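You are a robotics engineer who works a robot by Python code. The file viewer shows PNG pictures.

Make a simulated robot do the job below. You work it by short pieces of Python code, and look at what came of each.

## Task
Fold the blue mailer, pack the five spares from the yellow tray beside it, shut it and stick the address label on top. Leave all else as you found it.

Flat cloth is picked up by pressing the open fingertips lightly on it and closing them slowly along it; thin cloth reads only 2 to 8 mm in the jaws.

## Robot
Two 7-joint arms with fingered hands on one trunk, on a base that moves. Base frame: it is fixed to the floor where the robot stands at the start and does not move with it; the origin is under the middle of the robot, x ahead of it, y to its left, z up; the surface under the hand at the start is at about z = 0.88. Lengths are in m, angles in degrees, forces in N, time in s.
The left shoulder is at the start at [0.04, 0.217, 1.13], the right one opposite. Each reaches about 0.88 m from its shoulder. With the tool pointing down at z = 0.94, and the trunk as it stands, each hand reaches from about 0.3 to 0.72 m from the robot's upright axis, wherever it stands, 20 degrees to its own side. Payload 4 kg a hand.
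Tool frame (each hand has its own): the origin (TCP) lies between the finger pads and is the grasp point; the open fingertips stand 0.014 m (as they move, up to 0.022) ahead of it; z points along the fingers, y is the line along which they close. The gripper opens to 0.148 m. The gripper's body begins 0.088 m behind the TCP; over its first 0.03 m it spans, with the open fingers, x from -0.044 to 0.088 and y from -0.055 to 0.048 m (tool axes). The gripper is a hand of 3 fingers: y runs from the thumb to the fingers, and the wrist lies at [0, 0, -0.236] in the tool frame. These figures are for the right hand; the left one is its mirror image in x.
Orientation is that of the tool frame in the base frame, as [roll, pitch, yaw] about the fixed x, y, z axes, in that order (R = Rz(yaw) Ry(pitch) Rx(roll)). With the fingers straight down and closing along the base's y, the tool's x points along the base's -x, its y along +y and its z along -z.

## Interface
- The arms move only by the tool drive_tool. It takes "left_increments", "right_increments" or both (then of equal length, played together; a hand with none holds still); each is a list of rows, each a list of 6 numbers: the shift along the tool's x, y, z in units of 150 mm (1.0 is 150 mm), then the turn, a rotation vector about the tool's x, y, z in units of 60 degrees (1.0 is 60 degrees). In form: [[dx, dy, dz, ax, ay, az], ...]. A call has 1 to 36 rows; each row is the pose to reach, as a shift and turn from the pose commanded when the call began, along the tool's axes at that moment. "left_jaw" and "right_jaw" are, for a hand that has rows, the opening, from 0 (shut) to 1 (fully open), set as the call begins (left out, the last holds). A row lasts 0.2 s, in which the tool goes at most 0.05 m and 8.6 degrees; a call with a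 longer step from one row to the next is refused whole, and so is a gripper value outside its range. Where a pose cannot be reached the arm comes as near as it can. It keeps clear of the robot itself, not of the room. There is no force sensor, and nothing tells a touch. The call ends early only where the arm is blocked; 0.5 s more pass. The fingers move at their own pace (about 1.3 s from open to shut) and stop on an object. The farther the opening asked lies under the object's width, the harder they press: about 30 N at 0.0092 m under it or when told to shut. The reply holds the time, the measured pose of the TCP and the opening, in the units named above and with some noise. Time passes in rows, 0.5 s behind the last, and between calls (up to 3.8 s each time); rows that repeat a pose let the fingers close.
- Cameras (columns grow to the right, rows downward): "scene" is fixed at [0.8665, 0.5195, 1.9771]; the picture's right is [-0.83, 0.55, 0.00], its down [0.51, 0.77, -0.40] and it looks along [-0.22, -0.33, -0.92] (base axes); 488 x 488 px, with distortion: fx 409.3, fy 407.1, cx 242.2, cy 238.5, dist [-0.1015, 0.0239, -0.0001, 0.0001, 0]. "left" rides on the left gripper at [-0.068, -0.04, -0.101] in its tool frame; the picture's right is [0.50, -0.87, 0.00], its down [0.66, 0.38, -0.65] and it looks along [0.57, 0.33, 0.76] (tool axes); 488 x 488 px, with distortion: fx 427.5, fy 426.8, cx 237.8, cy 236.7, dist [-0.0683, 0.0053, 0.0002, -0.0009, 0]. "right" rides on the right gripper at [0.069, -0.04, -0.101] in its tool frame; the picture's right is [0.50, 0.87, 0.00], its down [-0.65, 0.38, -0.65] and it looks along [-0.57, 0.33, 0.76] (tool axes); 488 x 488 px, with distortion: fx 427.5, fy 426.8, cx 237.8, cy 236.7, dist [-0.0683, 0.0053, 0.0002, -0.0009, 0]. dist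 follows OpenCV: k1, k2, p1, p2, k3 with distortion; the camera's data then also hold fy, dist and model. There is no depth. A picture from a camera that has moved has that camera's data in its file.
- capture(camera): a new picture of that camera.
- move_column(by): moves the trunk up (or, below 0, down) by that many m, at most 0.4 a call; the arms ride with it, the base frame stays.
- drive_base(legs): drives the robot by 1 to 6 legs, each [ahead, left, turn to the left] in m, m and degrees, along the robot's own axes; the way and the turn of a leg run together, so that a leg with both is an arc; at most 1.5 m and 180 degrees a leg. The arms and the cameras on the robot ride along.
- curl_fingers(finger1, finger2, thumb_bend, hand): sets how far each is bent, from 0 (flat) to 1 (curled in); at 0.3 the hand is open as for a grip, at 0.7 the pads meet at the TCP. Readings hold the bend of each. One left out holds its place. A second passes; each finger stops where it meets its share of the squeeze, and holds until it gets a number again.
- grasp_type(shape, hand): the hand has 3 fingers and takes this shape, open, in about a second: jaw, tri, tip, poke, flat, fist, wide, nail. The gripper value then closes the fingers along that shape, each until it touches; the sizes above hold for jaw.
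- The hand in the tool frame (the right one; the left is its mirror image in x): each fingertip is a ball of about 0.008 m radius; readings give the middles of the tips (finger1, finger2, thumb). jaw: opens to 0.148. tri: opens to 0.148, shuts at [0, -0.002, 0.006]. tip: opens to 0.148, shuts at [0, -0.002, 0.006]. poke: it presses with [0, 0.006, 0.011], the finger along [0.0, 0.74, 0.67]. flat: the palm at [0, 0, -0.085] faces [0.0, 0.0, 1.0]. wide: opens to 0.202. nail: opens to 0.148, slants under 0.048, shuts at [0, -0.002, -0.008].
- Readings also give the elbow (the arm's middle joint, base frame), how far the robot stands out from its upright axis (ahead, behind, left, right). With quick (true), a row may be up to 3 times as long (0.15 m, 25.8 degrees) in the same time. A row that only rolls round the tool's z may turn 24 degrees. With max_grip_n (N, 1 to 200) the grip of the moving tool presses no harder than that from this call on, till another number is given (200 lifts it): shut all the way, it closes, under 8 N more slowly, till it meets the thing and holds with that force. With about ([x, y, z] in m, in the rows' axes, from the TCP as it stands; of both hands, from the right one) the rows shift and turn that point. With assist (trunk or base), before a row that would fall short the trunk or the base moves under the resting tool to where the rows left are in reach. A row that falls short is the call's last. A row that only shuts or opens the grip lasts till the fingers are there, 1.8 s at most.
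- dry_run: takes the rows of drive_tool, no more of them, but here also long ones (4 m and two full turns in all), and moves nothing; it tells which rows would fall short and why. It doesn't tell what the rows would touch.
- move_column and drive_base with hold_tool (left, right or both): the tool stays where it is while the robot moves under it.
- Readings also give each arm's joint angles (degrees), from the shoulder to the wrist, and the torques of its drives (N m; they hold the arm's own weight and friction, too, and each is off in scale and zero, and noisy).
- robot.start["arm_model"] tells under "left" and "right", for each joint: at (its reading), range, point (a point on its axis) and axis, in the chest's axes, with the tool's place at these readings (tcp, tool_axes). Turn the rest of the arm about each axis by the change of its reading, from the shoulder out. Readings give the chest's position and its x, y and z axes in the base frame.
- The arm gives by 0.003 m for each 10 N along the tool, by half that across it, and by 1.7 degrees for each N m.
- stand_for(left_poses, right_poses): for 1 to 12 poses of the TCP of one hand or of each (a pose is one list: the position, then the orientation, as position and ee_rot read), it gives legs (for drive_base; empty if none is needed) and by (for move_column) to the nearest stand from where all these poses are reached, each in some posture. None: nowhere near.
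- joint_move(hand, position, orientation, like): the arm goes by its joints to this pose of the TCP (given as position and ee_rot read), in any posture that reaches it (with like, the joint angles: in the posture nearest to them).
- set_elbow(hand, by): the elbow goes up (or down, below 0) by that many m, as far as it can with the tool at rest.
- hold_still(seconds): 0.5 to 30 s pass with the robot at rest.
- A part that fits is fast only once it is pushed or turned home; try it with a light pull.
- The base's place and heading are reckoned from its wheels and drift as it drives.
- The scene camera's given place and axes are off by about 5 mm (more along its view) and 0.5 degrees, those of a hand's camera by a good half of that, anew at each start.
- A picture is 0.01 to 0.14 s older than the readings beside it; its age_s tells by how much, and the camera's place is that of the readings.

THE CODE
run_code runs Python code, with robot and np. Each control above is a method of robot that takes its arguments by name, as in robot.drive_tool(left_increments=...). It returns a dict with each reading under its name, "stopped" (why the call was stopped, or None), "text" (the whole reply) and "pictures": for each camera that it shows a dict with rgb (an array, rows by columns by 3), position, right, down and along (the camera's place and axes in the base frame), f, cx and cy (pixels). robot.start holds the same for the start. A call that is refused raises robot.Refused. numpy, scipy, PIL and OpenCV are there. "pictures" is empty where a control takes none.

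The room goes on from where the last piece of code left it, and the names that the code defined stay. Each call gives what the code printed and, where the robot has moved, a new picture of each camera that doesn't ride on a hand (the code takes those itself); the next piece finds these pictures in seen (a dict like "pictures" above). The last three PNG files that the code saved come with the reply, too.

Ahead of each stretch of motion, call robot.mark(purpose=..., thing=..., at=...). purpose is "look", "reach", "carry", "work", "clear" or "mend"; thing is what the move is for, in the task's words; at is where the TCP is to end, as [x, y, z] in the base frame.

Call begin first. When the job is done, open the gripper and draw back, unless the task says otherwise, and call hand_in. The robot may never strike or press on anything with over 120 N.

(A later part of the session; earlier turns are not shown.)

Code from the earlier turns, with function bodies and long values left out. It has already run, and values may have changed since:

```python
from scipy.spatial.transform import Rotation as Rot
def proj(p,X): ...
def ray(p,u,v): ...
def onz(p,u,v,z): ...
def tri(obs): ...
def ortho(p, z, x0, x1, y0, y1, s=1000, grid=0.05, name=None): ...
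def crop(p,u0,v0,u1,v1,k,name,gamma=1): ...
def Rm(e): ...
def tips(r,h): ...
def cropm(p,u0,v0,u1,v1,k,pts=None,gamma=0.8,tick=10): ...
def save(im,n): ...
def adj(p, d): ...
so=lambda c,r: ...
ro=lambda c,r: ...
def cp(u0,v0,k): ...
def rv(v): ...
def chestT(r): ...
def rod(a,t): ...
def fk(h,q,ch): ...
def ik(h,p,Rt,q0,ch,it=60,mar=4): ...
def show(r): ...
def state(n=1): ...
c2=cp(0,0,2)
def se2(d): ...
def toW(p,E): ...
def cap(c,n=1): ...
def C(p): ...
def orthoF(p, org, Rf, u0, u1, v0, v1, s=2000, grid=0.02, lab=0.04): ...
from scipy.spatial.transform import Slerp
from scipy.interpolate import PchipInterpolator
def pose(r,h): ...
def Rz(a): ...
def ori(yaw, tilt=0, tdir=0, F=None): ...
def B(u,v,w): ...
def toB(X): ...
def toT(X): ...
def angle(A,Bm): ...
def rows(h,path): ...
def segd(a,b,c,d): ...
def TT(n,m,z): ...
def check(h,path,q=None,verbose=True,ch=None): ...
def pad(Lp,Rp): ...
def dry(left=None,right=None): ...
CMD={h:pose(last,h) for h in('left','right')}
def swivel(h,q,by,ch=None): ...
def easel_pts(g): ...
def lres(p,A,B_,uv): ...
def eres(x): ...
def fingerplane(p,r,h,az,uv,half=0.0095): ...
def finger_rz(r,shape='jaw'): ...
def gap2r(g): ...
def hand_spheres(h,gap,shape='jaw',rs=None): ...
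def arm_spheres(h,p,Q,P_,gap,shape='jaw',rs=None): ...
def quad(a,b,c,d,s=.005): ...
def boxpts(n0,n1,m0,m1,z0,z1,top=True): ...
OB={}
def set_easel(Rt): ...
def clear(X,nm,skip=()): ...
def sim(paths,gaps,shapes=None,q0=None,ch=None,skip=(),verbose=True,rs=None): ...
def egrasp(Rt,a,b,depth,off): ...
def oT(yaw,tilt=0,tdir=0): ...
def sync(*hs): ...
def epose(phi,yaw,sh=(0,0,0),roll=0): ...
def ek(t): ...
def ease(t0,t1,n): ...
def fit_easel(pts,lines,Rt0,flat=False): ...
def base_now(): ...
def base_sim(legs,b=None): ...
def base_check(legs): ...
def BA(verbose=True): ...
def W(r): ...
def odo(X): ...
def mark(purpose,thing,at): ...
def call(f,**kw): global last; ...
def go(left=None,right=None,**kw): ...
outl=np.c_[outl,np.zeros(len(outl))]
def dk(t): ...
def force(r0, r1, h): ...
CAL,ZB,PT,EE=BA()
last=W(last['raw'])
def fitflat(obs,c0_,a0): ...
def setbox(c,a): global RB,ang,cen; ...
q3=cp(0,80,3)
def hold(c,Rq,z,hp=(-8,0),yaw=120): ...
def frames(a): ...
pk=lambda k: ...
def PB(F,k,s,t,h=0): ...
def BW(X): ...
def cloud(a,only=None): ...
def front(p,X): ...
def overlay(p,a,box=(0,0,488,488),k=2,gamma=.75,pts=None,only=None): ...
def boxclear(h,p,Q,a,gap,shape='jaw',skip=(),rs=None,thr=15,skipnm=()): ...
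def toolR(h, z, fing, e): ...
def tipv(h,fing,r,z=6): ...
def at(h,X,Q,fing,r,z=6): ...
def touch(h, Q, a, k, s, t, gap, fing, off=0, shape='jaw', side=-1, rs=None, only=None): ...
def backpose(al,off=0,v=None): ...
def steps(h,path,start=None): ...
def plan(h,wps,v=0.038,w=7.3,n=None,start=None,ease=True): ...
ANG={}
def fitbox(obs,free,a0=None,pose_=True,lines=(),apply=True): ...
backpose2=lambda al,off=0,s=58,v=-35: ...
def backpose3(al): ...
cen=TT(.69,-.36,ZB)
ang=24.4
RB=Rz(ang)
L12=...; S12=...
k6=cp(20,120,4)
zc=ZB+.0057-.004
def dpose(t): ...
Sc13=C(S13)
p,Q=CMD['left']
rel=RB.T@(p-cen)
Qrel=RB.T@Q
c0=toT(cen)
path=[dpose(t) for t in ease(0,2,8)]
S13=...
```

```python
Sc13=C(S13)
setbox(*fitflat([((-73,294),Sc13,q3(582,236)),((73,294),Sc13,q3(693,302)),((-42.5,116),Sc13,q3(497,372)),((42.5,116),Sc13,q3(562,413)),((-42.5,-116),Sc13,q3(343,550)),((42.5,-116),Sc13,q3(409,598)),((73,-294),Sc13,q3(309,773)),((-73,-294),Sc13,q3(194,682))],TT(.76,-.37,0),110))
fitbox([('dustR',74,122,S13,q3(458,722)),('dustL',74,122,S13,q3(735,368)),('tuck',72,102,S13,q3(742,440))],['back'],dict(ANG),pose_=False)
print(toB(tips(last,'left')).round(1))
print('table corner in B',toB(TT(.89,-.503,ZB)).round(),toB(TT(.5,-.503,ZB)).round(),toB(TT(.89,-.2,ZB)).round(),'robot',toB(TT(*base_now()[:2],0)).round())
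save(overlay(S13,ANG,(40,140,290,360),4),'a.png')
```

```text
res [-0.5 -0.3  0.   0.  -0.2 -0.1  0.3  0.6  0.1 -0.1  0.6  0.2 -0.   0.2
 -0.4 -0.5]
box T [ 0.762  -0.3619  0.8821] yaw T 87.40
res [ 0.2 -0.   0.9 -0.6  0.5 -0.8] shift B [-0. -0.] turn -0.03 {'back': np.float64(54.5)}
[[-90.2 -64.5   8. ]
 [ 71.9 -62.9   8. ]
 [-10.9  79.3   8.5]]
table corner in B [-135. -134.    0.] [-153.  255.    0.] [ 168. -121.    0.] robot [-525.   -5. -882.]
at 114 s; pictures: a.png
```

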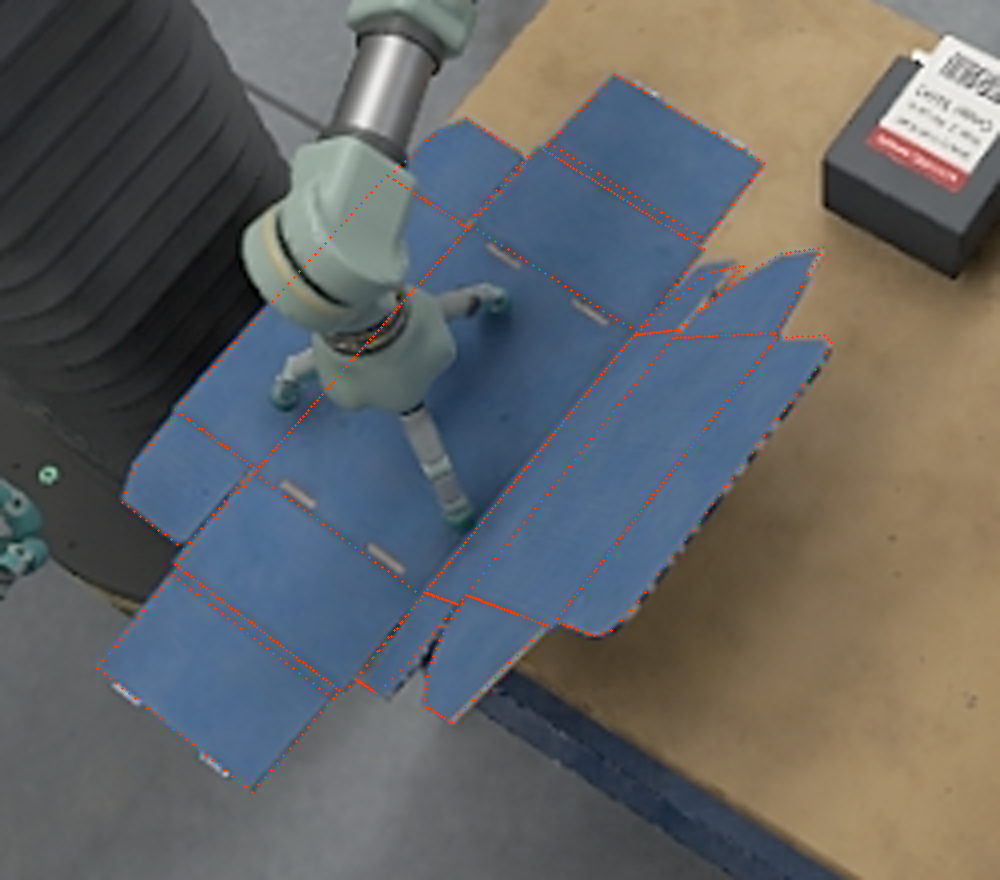

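```python
def frontpose(al,off=0,v=None,gap=.064):
    A=[0,45,90,148]; z=PchipInterpolator(A,np.array([[.2,.93,.3],[.38,.92,.12],[.55,.8,-.22],[.36,.6,-.71]]))(al)
    n=frames({'front':al})['front'][3]; e=n+np.array([np.interp(al,[0,60],[.75,0]),0,0])
    return touch('right',toolR('right',z,'f2',e),dict(front=al),'front',np.interp(al,[0,40],[73,68]),-62 if v is None else v,gap,'f2',off,only=('f2tip',))
ph=B(42,60,9.5); Qh=ori(120,12,270); AB=dict(ANG,back=66)
for al in(0,20,45,70,90,120,135,148):
    p,Q=frontpose(al); a=dict(AB,front=al); print(al,toB(p).round(),'R:',boxclear('right',p,Q,a,.064),'| L:',boxclear('left',ph+[0,0,.007],Qh,a,.005,skip=('base',)))
p,Q=CMD['left']
pl=plan('left',[(p+RB@[-.008,0,.028],Q),(B(25,35,45),ori(145,8,270)),(ph+[0,0,.018],Qh),(ph,Qh)])
f0=frontpose(0,10); pre=(f0[0]+RB@[-.035,-.05,-.005],f0[1])
pr=plan('right',[(B(-200,-290,70),Slerp([0,1],Rot.from_matrix([CMD['right'][1],f0[1]]))(.5).as_matrix()),(pre[0]+RB@[-.025,-.05,.01],f0[1]),pre,f0])
q,_,_=sim({'left':pl,'right':pr},{'left':np.linspace(.148,.005,7),'right':.064})
print(toB(CMD['right'][0]).round()); 
for i,(p,Q) in enumerate(pr): 
    s_=boxclear('right',p,Q,AB,.064,thr=20)
    if s_: print(i,s_)
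arc=[frontpose(a_) for a_ in ease(0,150,20)]; print(steps('right',arc,pr[-1]))
sim({'left':[pl[-1]],'right':arc},{'left':.005,'right':.064},q0=q)
dry(pl,pr); dry(right=pr[::3]+arc)
```

```text
0 [-177.  -53.  -42.] R: front:-1f2 efR:1f2 | L: back:12th
20 [-176.  -53.  -15.] R: front:-2f2 efR:-0f2 | L: back:12th
45 [-165.  -52.   15.] R: front:-2f2 efR:1f2 | L: back:12th
70 [-148.  -49.   44.] R: front:-0f2 efR:7f2 | L: back:12th
90 [-127.  -45.   63.] R: front:0f2tip efR:13f2 | L: back:12th
120 [-86. -39.  76.] R: front:0f2tip | L: back:12th
135 [-64. -36.  74.] R: front:0f2tip | L: back:12th
148 [-46. -33.  68.] R: front:0f2tip | L: front:7f1 back:12th
left 12 rows err 0.0000 q [  72.   18.  -85.   71. -124.   89.   54.] elb [ 0.45 -0.5   1.16] wr [ 0.66 -0.32  1.12]
right 21 rows err 0.0000 q [ 12.  32. -60.  68. -28.  79. -12.] elb [ 1.13 -0.77  0.95] wr [ 1.02 -0.6   0.76]
   l-table -4 f1tip@11 | r-table 5 f2@20
[-128. -258.   90.]
18 front:19f2
19 front:11f2 efR:13f2
20 front:9f2 efR:11f2
(np.float64(0.015328711616717557), np.float64(8.144452387494695))
left 1 rows err 0.0000 q [  72.   18.  -85.   71. -124.   89.   54.] elb [ 0.45 -0.5   1.16] wr [ 0.66 -0.32  1.12]
right 20 rows err 0.0000 q [ 39.  35. -51. 119.  74. -81. 102.] elb [ 1.15 -0.64  1.03] wr [ 0.93 -0.5   1.12]
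   l-table -4 f1tip@0 | r-table 3 thtip@8 | a- 58 f2/f1tip@19
DRY: ok
DRY: ok
at 114 s; pictures: scene
```

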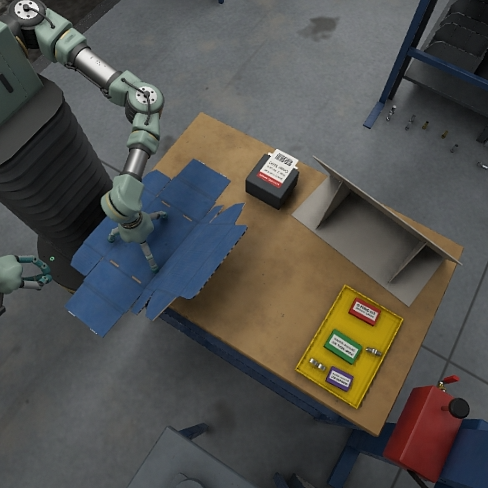

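```python
def frontpose(al,off=0,v=None,gap=.05):
    A=[0,45,90,148]; z=PchipInterpolator(A,np.array([[.22,.92,.34],[.42,.9,.14],[.57,.79,-.22],[.36,.6,-.71]]))(al)
    n=frames({'front':al})['front'][3]; e=n+np.array([np.interp(al,[0,60],[.75,.15]),0,np.interp(al,[20,60,110],[0,-.25,0])])
    return touch('right',toolR('right',z,'f2',e),dict(front=al),'front',np.interp(al,[0,40],[74,68]),-62 if v is None else v,gap,'f2',off,only=('f2tip',))
ph=B(45,60,9.5); p,Q=CMD['left']; sync('right')
pl=plan('left',[(p+RB@[-.008,0,.028],Q),(B(25,35,45),ori(145,8,270)),(ph+[0,0,.018],Qh),(ph,Qh)],n=16)
f0=frontpose(0,10); pre=(f0[0]+RB@[-.035,-.05,-.005],f0[1])
pr=plan('right',[(B(-200,-290,70),Slerp([0,1],Rot.from_matrix([CMD['right'][1],f0[1]]))(.5).as_matrix()),(pre[0]+RB@[-.025,-.05,.01],f0[1]),pre,f0])
q,_,_=sim({'left':pl,'right':pr},{'left':np.linspace(.148,.005,7),'right':.05})
arc=[frontpose(a_) for a_ in ease(0,150,22)]; print(steps('right',arc,pr[-1]))
_,_,b=sim({'left':[pl[-1]],'right':arc},{'left':.005,'right':.05},q0=q)
if dry(pl,pr):
    mark('reach','front wall of the blue mailer',f0[0])
    r=go(pl,pr,left_jaw=.025,right_jaw=.34); print(toB(tips(r,'right')).round(1),r['left_joint torques'])
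    S14=cap('scene',2); save(overlay(S14,ANG,(20,140,290,360),4),'a.png'); R14=cap('right',2); save(overlay(R14,ANG,only=('front','efR','efL')),'b.png')
```

```text
left 16 rows err 0.0000 q [  72.   18.  -85.   70. -124.   89.   54.] elb [ 0.45 -0.5   1.16] wr [ 0.66 -0.32  1.12]
right 21 rows err 0.0001 q [ 12.  31. -60.  67. -26.  81. -13.] elb [ 1.13 -0.77  0.95] wr [ 1.02 -0.6   0.76]
   l-table -4 f1tip@15 | r-table 6 f2@20
(np.float64(0.01494650988548081), np.float64(7.2198030251887255))
left 1 rows err 0.0000 q [  72.   18.  -85.   70. -124.   89.   54.] elb [ 0.45 -0.5   1.16] wr [ 0.66 -0.32  1.12]
right 22 rows err 0.0000 q [ 38.  36. -51. 119.  74. -79.  89.] elb [ 1.16 -0.65  1.03] wr [ 0.94 -0.5   1.11]
   l-table -4 f1tip@0 | r-table 6 f2@0 | a- 72 f2/f1tip@21
DRY: ok
left B [43.6 59.9 17.1] err [-1.4 -0.1  7.6] ang 0.6 gap 0.0033 q [  73.   18.  -85.   71. -124.   88.   54.] elbT [ 0.45 -0.5   1.17]
right B [-174.2  -55.4  -48.1] err [-0.4 -1.6 -1.7] ang 0.6 gap 0.0493 q [ 12.  30. -59.  66. -28.  82. -14.] elbT [ 1.12 -0.77  0.95]
[[-206.2  -43.9  -40.7]
 [-157.3  -62.4  -21.5]
 [-159.8  -42.7  -75. ]] [9.64, -0.58, 0.51, -0.65, -0.31, 0.01, -0.02]
at 119 s; pictures: scene, a.png, b.png
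```

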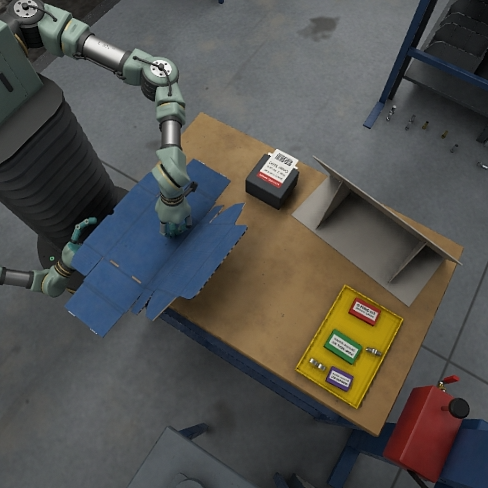

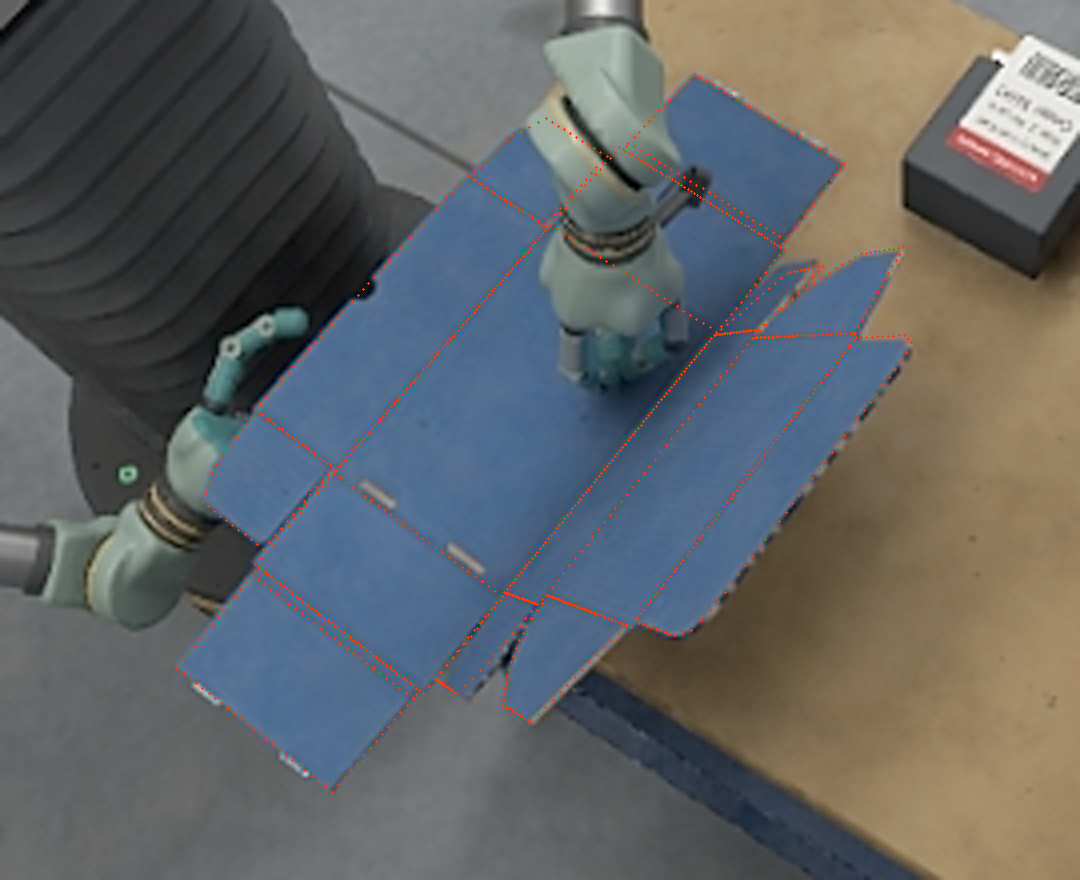

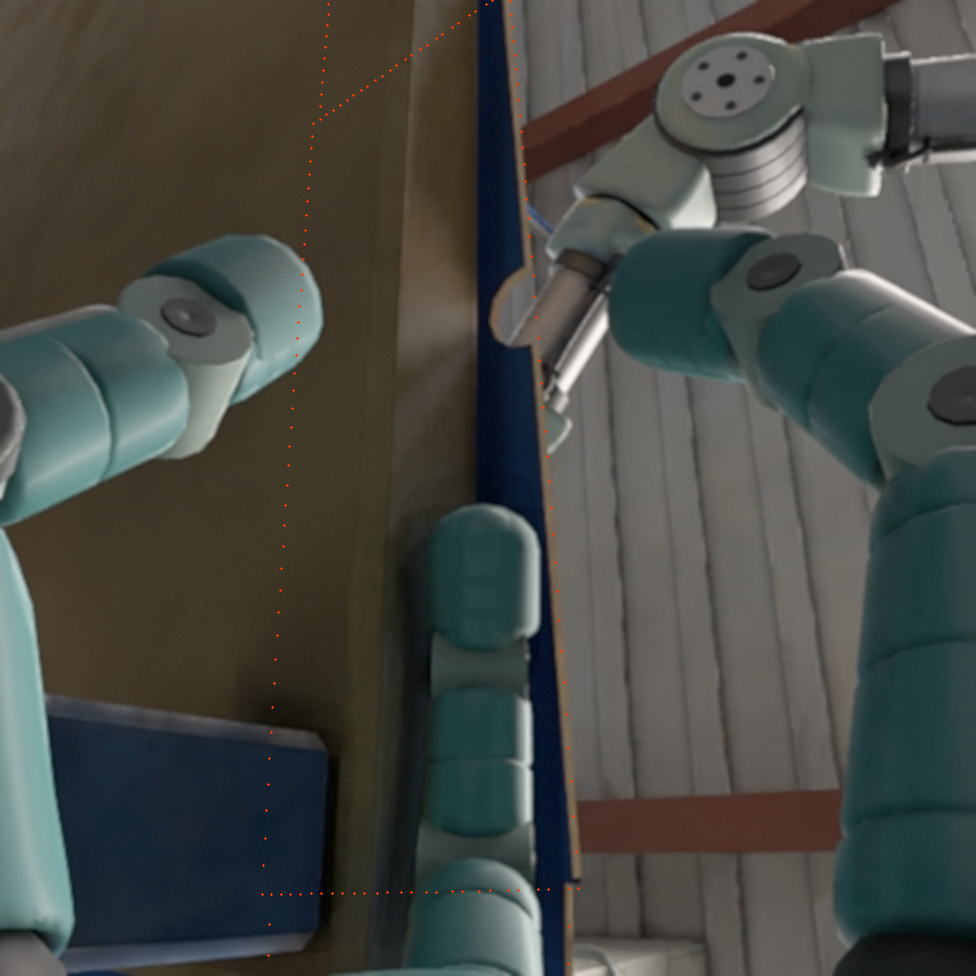

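```python
sync('right')
arc=[frontpose(0,4)]+[frontpose(a_) for a_ in ease(0,152,21)]; print(steps('right',arc))
if dry(right=arc):
    mark('work','front wall of the blue mailer',arc[-1][0])
    r=go(right=arc); print(toB(tips(r,'right')).round(1),r['right_fingertips'],r['right_joint torques'])
    S15=cap('scene',2); save(overlay(S15,dict(ANG,front=145),(20,140,290,360),4),'a.png'); L15=cap('left',2); save(overlay(L15,dict(ANG,front=145),only=('front','efR','efL','base')),'b.png')
    R15=cap('right',2); save(overlay(R15,dict(ANG,front=145),only=('front','efR','efL','base')),'c.png')
```

```text
(np.float64(0.011777922188207501), np.float64(7.738590944899376))
DRY: ok
right B [-41.5 -37.7  60.7] err [2.1 1.7 3. ] ang 0.4 gap 0.0498 q [ 42.  36. -54. 118.  76. -78.  91.] elbT [ 1.16 -0.63  1.05]
[[-24.9 -13.2  79.1]
 [-24.  -58.9  43.2]
 [-70.6 -29.   47.5]] [[0.0296, 0.0173, 0.0061], [-0.0285, 0.0147, 0.0062], [0.0006, -0.0326, 0.0056]] [10.87, 4.41, 4.22, 2.51, -0.2, -0.3, -0.01]
at 124 s; pictures: scene, a.png, b.png, c.png
```

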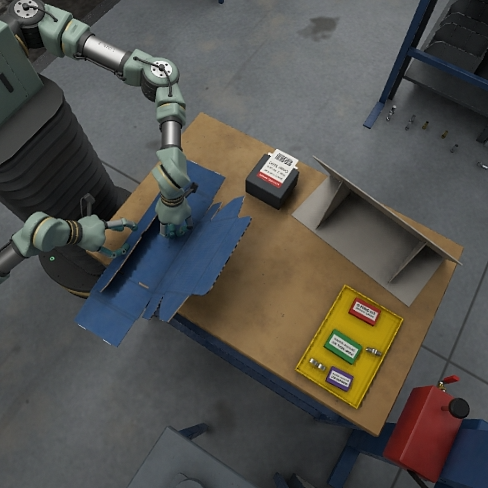

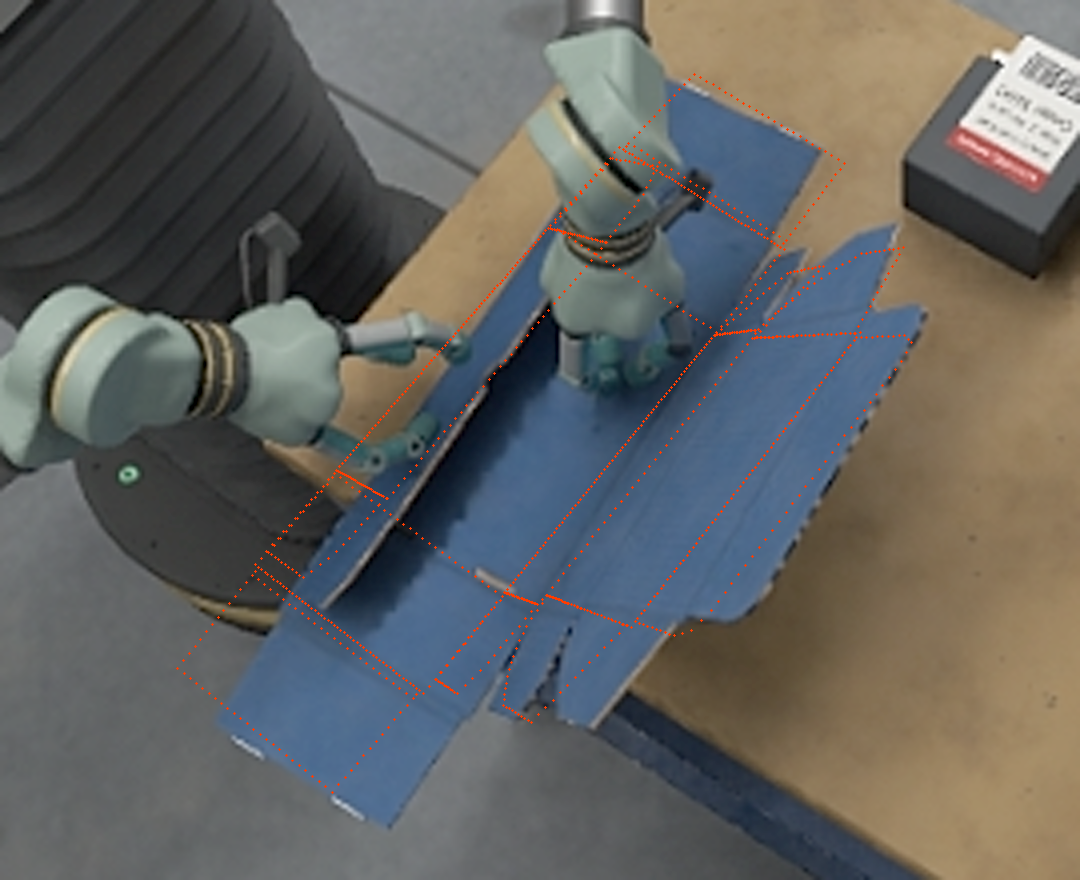

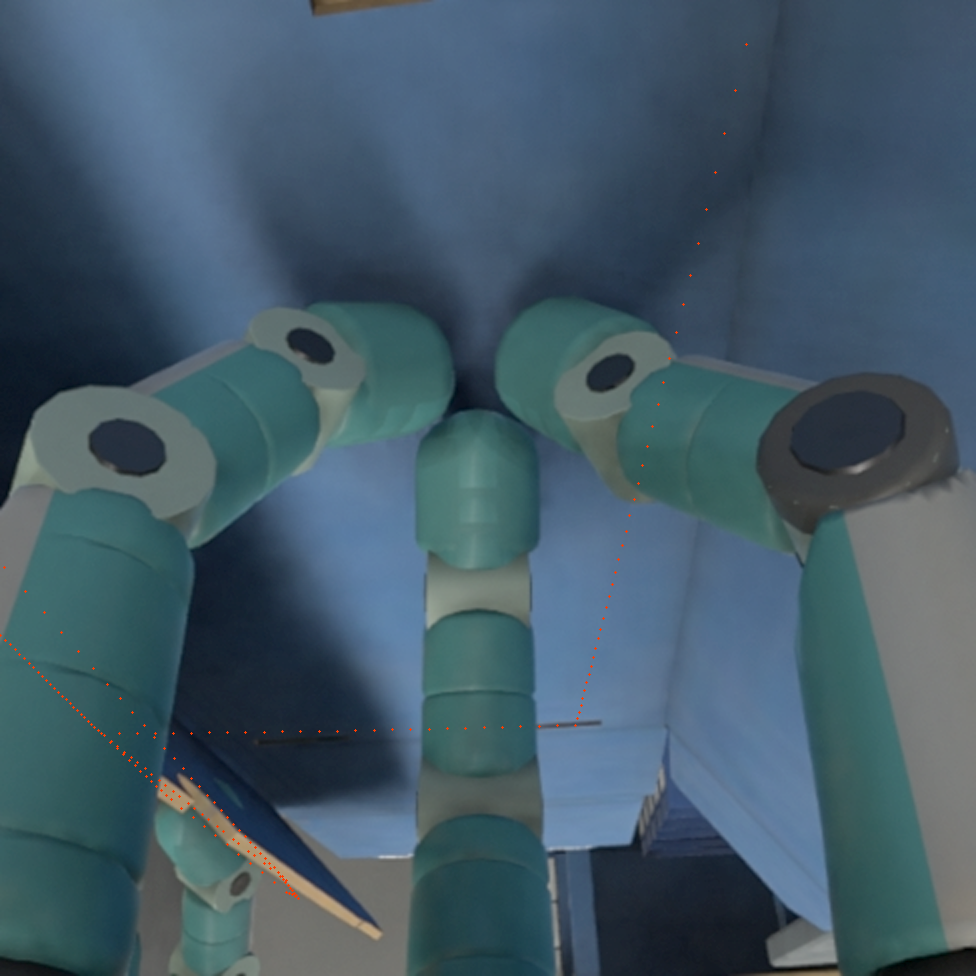

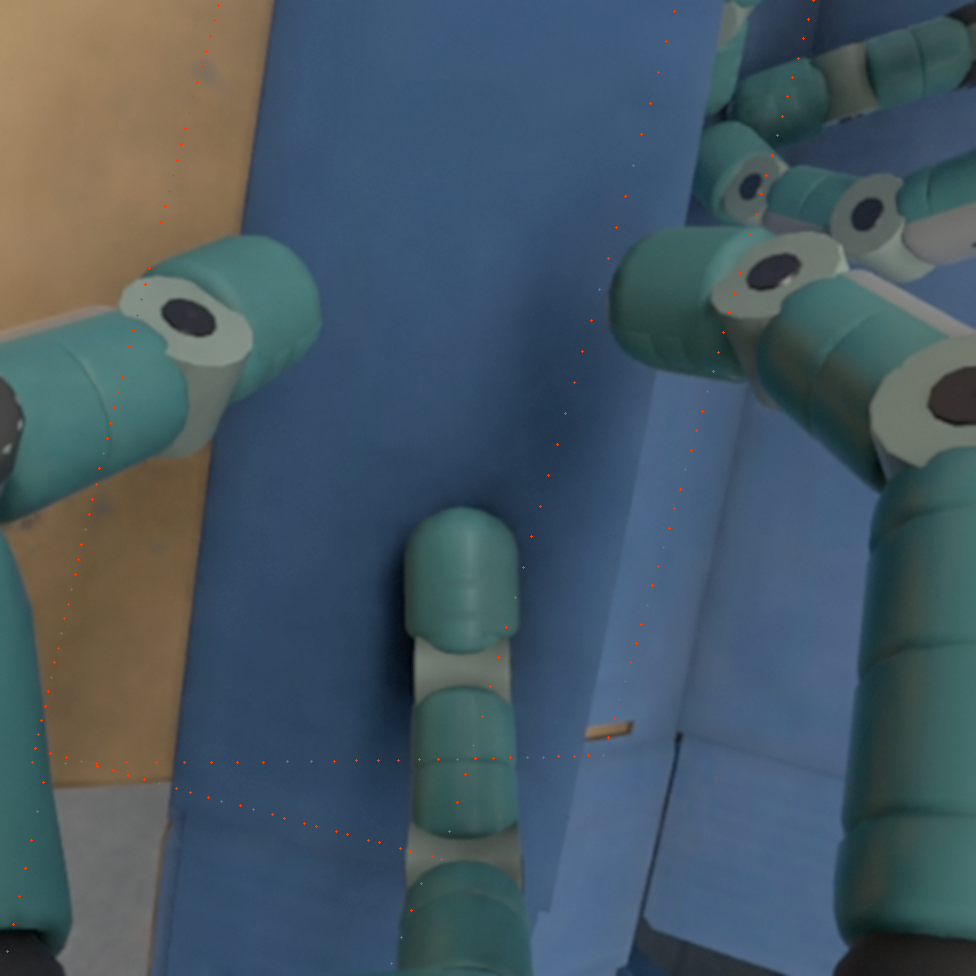

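```python
k7=cp(20,140,4)
print(last['time_s'],toB(pose(last,'right')[0]).round(1))
fitbox([('inR',80,73,S15,k7(390,828)),('inR',80,-73,S15,k7(217,720)),('inL',80,73,S15,k7(822,152)),('outR',-6.5,42.5,S15,k7(494,581)),('dustR',74,122,S15,k7(594,728)),('dustL',74,122,S15,k7(895,225)),('efR',75,64.5,S15,k7(322,609)),('front',82.5,-11,S15,k7(484,391)),
 ('back',0,-121,R15,c2(679,737)),('front',82.5,-120,R15,c2(549,912)),('back',0,-121,L15,c2(666,728)),('efR',75,64.5,L15,c2(380,938))],['front','back','efR'],dict(ANG,front=130),lines=[('front',(0,-120),(0,120),R15,c2(273,5)),('front',(0,-120),(0,120),R15,c2(175,780))])
print('R',toB(tips(last,'right')).round(1),'L',toB(tips(last,'left')).round(1))
print(boxclear('left',*pose(last,'left'),ANG,.005,skip=('base',),thr=25))
save(overlay(S15,ANG,(20,140,290,360),4),'a.png'); save(overlay(R15,ANG,only=('front','efR','efL','base')),'c.png')
```

```text
123.6 [-41.5 -37.7  60.7]
res [ 1.2  2.   0.3  3.2 -0.9 -0.1  1.1  1.5  0.4  0.4  0.7 -1.9 -0.8  0.8
  1.5  1.3 -3.   2.  -0.5 -0.1  2.7 -5.9 -4.5 -3.8  0.3 -1.6] shift B [16.  -9.5] turn 7.45 {'front': np.float64(139.6), 'back': np.float64(56.2), 'efR': np.float64(-6.9)}
box T [ 0.7722 -0.3464  0.8821] yaw T 94.85
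R [[-41.1   1.6  79.1]
 [-46.1 -43.9  43.2]
 [-88.4  -8.1  47.5]] L [[28.4 66.9  9.5]
 [38.3 51.3 13.5]
 [50.7 66.   8.9]]
front:14f1 back:18th
at 124 s; pictures: a.png, c.png
```

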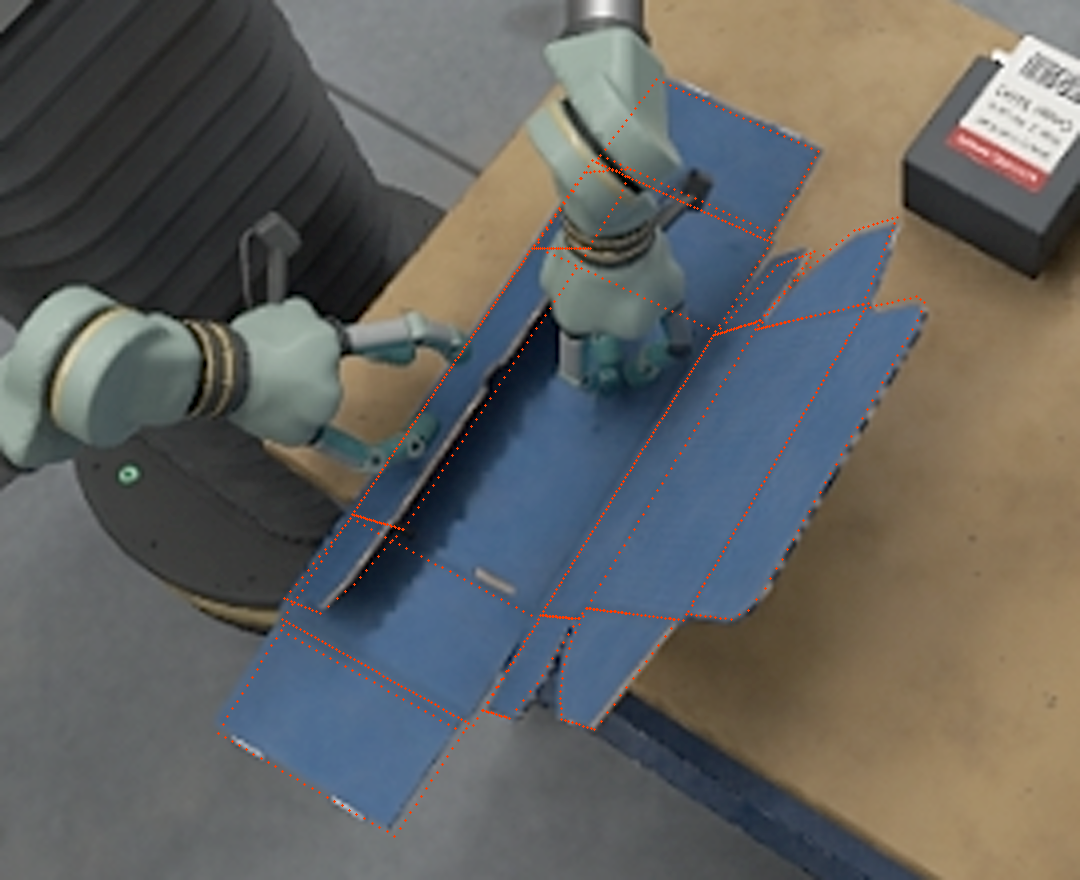

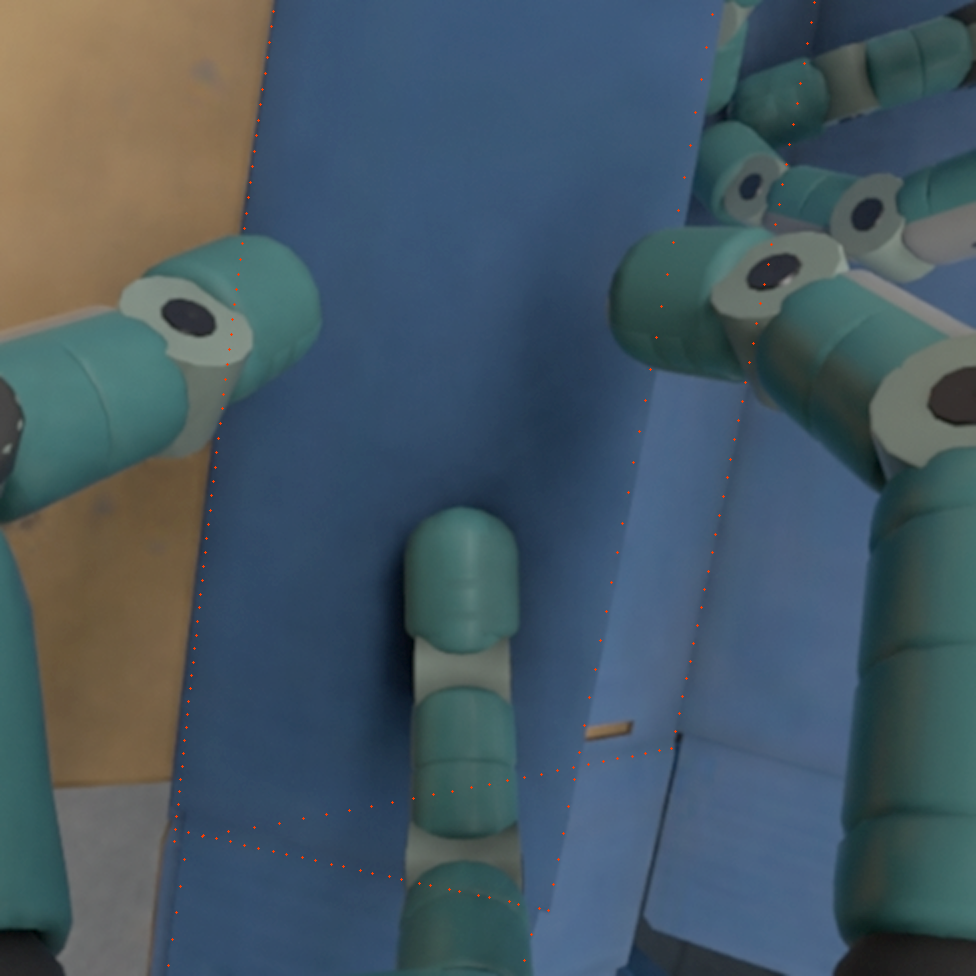

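```python
p,Q=CMD['right']
tg=touch('right',Q,dict(front=154),'front',64,-40,.05,'f2',0,only=('f2tip',))
mid=touch('right',Q,dict(front=143),'front',61,-42,.05,'f2',0,only=('f2tip',))
print(boxclear('right',*tg,dict(ANG,front=152),.05),'|',boxclear('left',*pose(last,'left'),dict(ANG,front=152),.005,skip=('base',),thr=25))
path=plan('right',[mid,tg],v=.006); sim({'right':path},{})
r=go(right=path+[path[-1]]*8); print(toB(tips(r,'right')).round(1),r['right_joint torques'])
S16=cap('scene',2); R16=cap('right',2)
save(overlay(S16,dict(ANG,front=150),(20,140,290,360),4),'a.png'); save(overlay(R16,dict(ANG,front=150),only=('front','efR','efL','base')),'c.png')
```

```text
front:-2f2tip | front:7f1 back:18th efL:21f1
right 6 rows err 0.0001 q [ 42.  34. -54. 113.  75. -77.  88.] elb [ 1.15 -0.63  1.05] wr [ 0.92 -0.48  1.11]
   r-table 31 f2tip@5 | a- 43 f2/f1tip@5
right B [-42.2 -16.5  57.4] err [ 0.5 -1.5  3.4] ang 0.8 gap 0.0492 q [ 43.  34. -54. 114.  76. -78.  90.] elbT [ 1.15 -0.63  1.05]
[[-22.1   5.5  75.5]
 [-26.6 -39.7  41.3]
 [-69.7  -3.8  44.2]] [11.78, 2.54, 4.69, 1.52, -0.84, 0.59, -0.16]
at 127 s; pictures: scene, a.png, c.png
```

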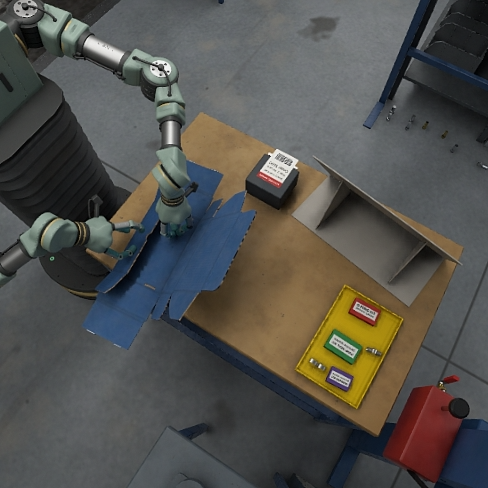

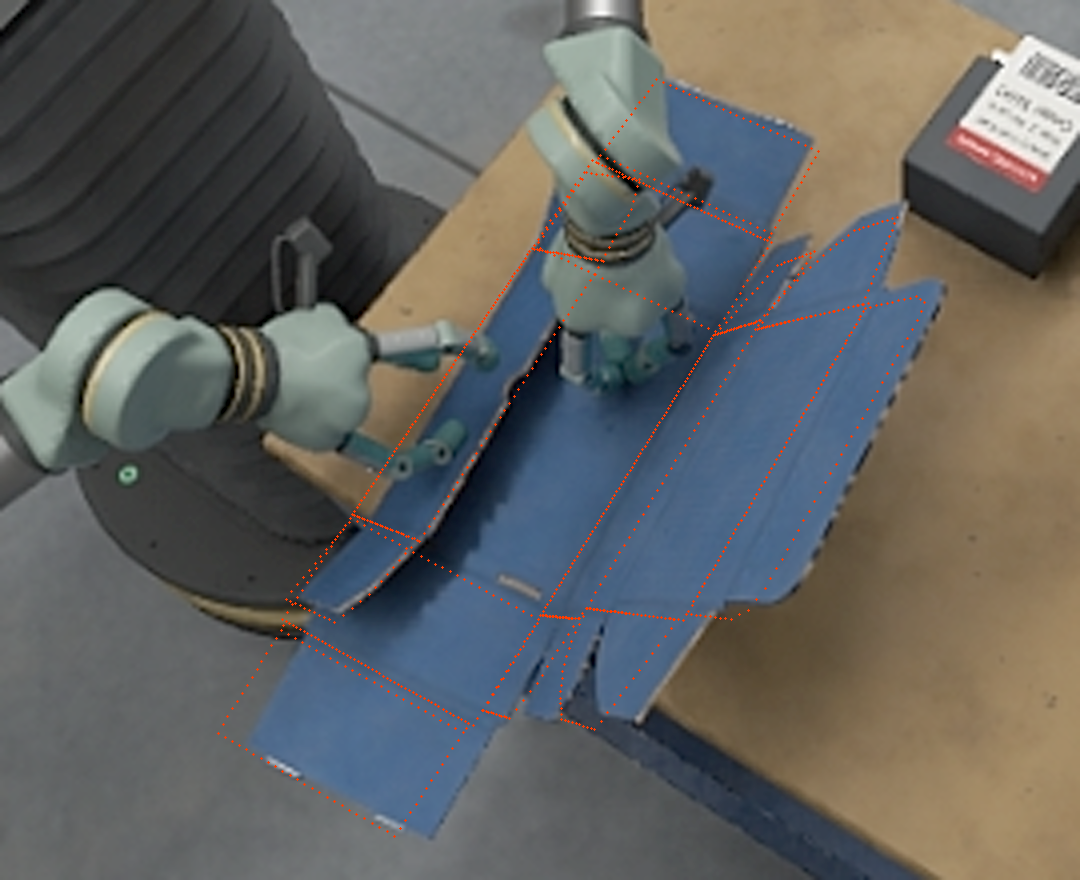

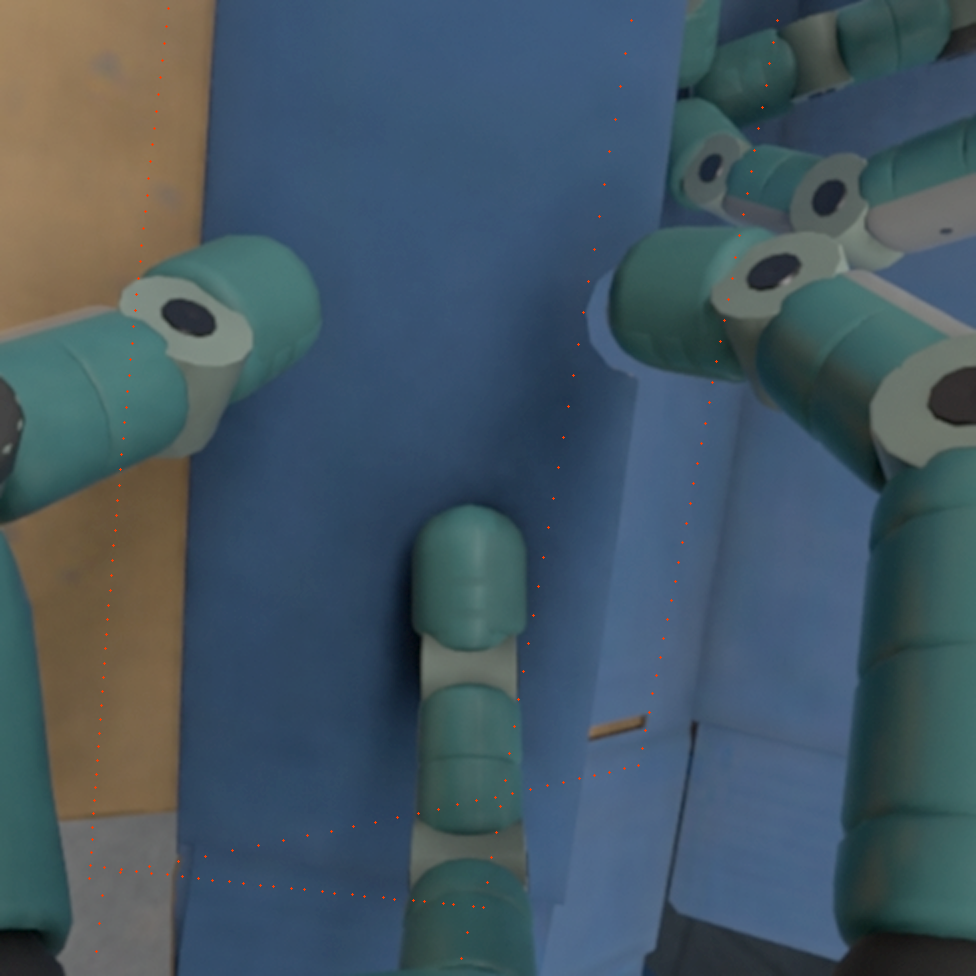

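```python
fitbox([('inR',80,73,S16,k7(433,839)),('inR',80,-73,S16,k7(250,743)),('inL',80,73,S16,k7(813,136)),('outR',-6.5,42.5,S16,k7(519,587)),('dustR',74,122,S16,k7(640,722)),('dustL',74,122,S16,k7(905,203)),('efR',75,64.5,S16,k7(338,613)),('front',82.5,-11,S16,k7(509,400)),
 ('back',0,-121,R16,c2(695,724)),('front',82.5,-120,R16,c2(563,905)),('front',82.5,-11,R16,c2(636,377))],['front','back','efR'],dict(ANG,front=140),lines=[('front',(0,-120),(0,120),R16,c2(215,5)),('front',(0,-120),(0,120),R16,c2(178,810))])
p,Q=CMD['right']
path=plan('right',[touch('right',Q,dict(front=a_),'front',66,-45,.05,'f2',0,only=('f2tip',)) for a_ in(130,105,80)]+[(B(-190,-60,75),Q)],v=.022)
sim({'right':path},{}); print(boxclear('right',*path[-1],dict(ANG,front=45),.05,thr=40))
if dry(right=path):
    mark('clear','front wall of the blue mailer',path[-1][0])
    r=go(right=path)
    S17=cap('scene',3); R17=cap('right',2); L17=cap('left',2)
    save(overlay(S17,dict(ANG,front=70),(20,140,290,360),4),'a.png'); save(overlay(R17,dict(ANG,front=70),only=('front','efR','efL','base')),'c.png')
```

```text
res [ 1.5  0.6  1.   1.3  1.8  0.8  2.2  0.1  0.5 -0.9  1.2 -1.8  0.6 -0.6
  0.4 -0.6 -4.  -3.4 -2.1 -0.  -1.4  1.8 -2.1 -1. ] shift B [12.   6.8] turn 3.14 {'front': np.float64(140.2), 'back': np.float64(56.8), 'efR': np.float64(-15.5)}
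box T [ 0.7644 -0.335   0.8821] yaw T 97.99
right 10 rows err 0.0021 q [ 32.  52. -53. 140.  71. -76. 100.] elb [ 1.23 -0.71  1.07] wr [ 0.98 -0.6   1.13]
   r-table 42 f2tip@0 | a- 47 f2/f1tip@0
front:28f2tip efR:37f2
DRY: ok
right B [-185.3  -60.3   76.1] err [ 4.7 -0.3  1.1] ang 0.3 gap 0.0499 q [ 32.  51. -52. 140.  72. -78. 100.] elbT [ 1.23 -0.71  1.07]
at 130 s; pictures: scene, a.png, c.png
```

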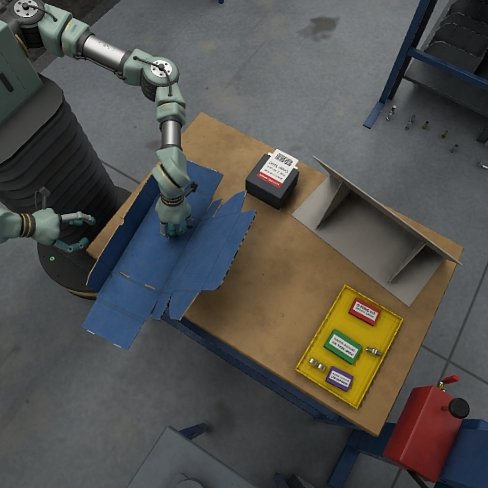

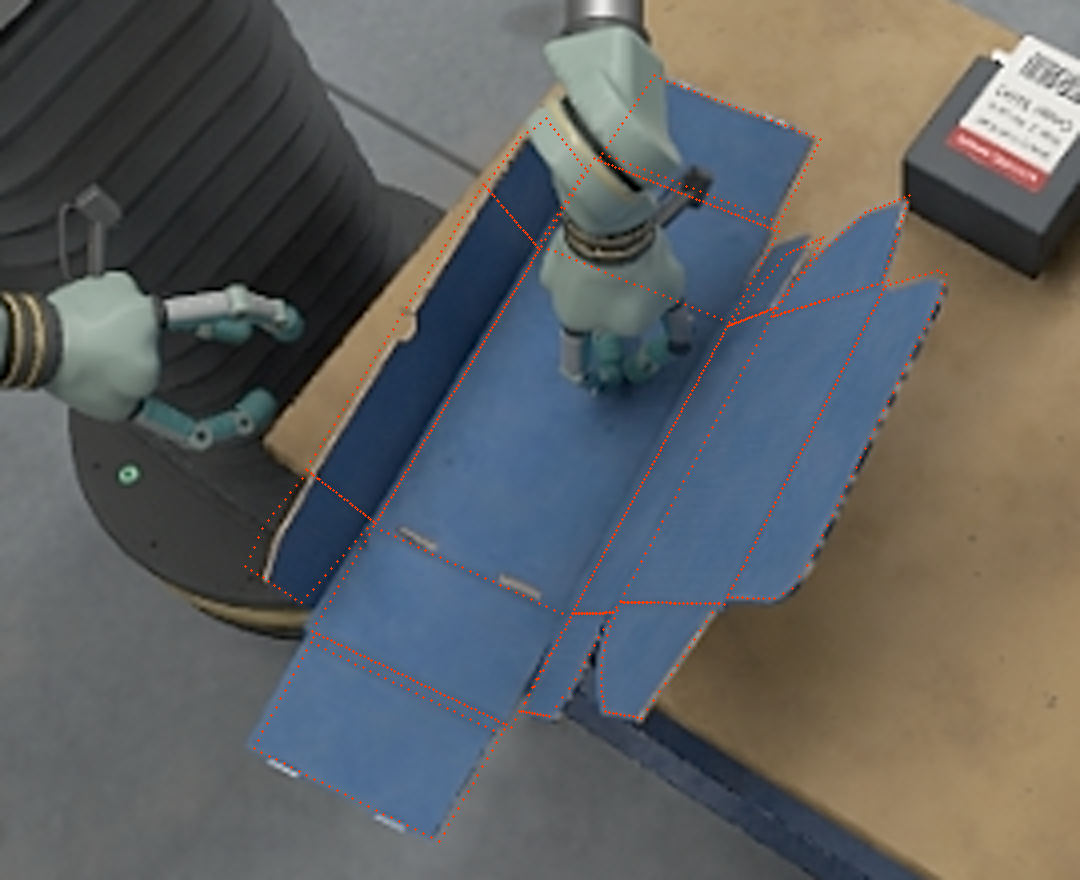

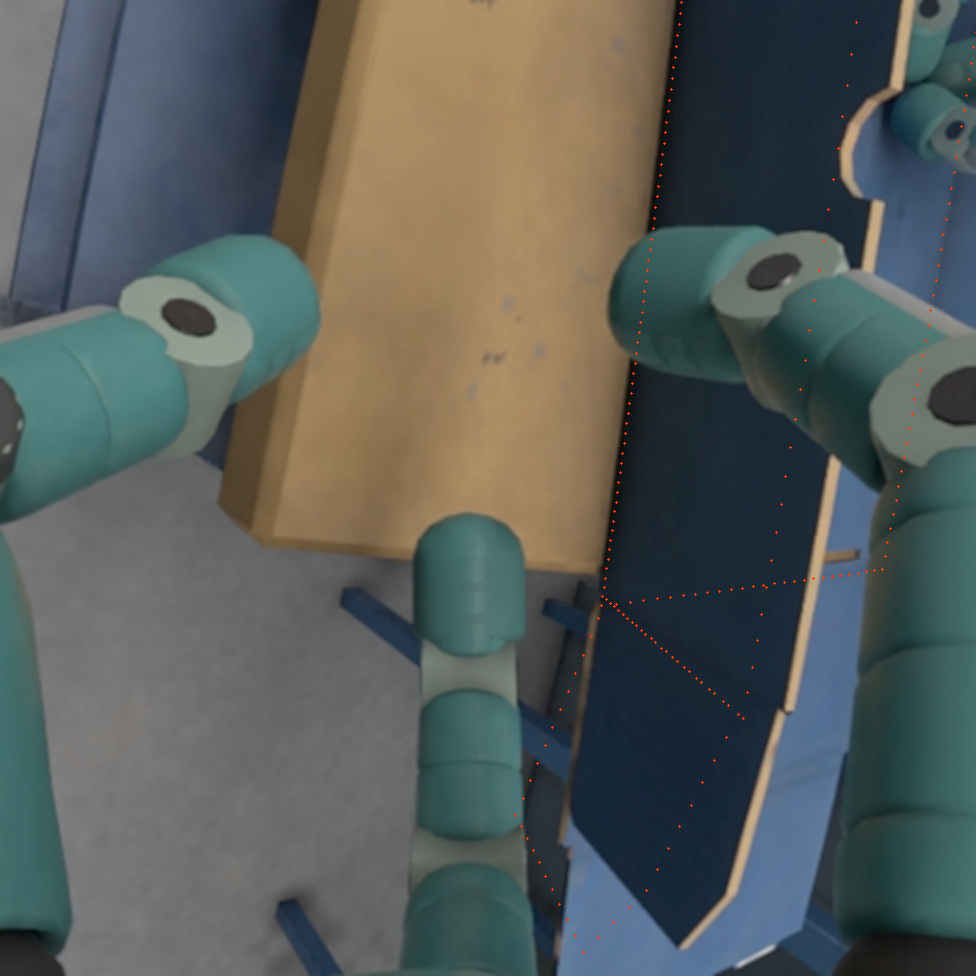

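```python
fitbox([('inR',80,73,S17,k7(434,839)),('inR',80,-73,S17,k7(250,743)),('inL',80,73,S17,k7(813,136)),('outR',-6.5,42.5,S17,k7(519,587)),('outR',-6.5,-42.5,S17,k7(419,539)),('dustR',74,122,S17,k7(640,722)),('dustL',74,122,S17,k7(905,203)),('efR',75,64.5,S17,k7(266,582)),('front',82.5,-11,S17,k7(398,341)),
 ('front',82.5,-120,R17,c2(790,711)),('front',82.5,-11,R17,c2(877,201)),('efR',75,64.5,R17,c2(684,946)),('efR',48,76.5,R17,c2(733,893))],['front','back','efR'],dict(ANG,front=76,efR=-5),lines=[('front',(0,-120),(0,120),R17,c2(678,5)),('front',(0,-120),(0,120),R17,c2(604,560))])
mark('reach','right ears of the blue mailer',B(-115,-180,35))
r=call('grasp_type',shape='poke',hand='right'); print(r['right_fingertips'],r['right_bend'],r['right_finger_gap'])
R18=cap('right',2); S18=cap('scene',3); save(cropm(R18,0,0,488,488,2,proj(C(R18),tips(r,'right'))),'a.png'); save(cropm(S18,0,170,130,290,7,proj(C(S18),tips(r,'right'))),'b.png')
```

```text
res [ 0.2 -0.   0.2  0.4  1.9  0.8  1.6 -0.3  0.5 -0.5 -0.  -0.8  1.5 -1.2
  1.5 -0.6  1.1 -1.  -1.5  0.   0.3  3.3 -0.3  0.7 -0.5 -4.2  0.9  1.8] shift B [-1.3  0.6] turn -0.37 {'front': np.float64(79.8), 'back': np.float64(56.3), 'efR': np.float64(0.2)}
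box T [ 0.764  -0.3364  0.8821] yaw T 97.63
[[0.015, 0.0094, -0.0306], [-0.0146, 0.0084, -0.0314], [-0.0002, 0.0029, 0.005]] [0.78, 0.79, 0.92] 0.0001
at 132 s; pictures: scene, a.png, b.png
```

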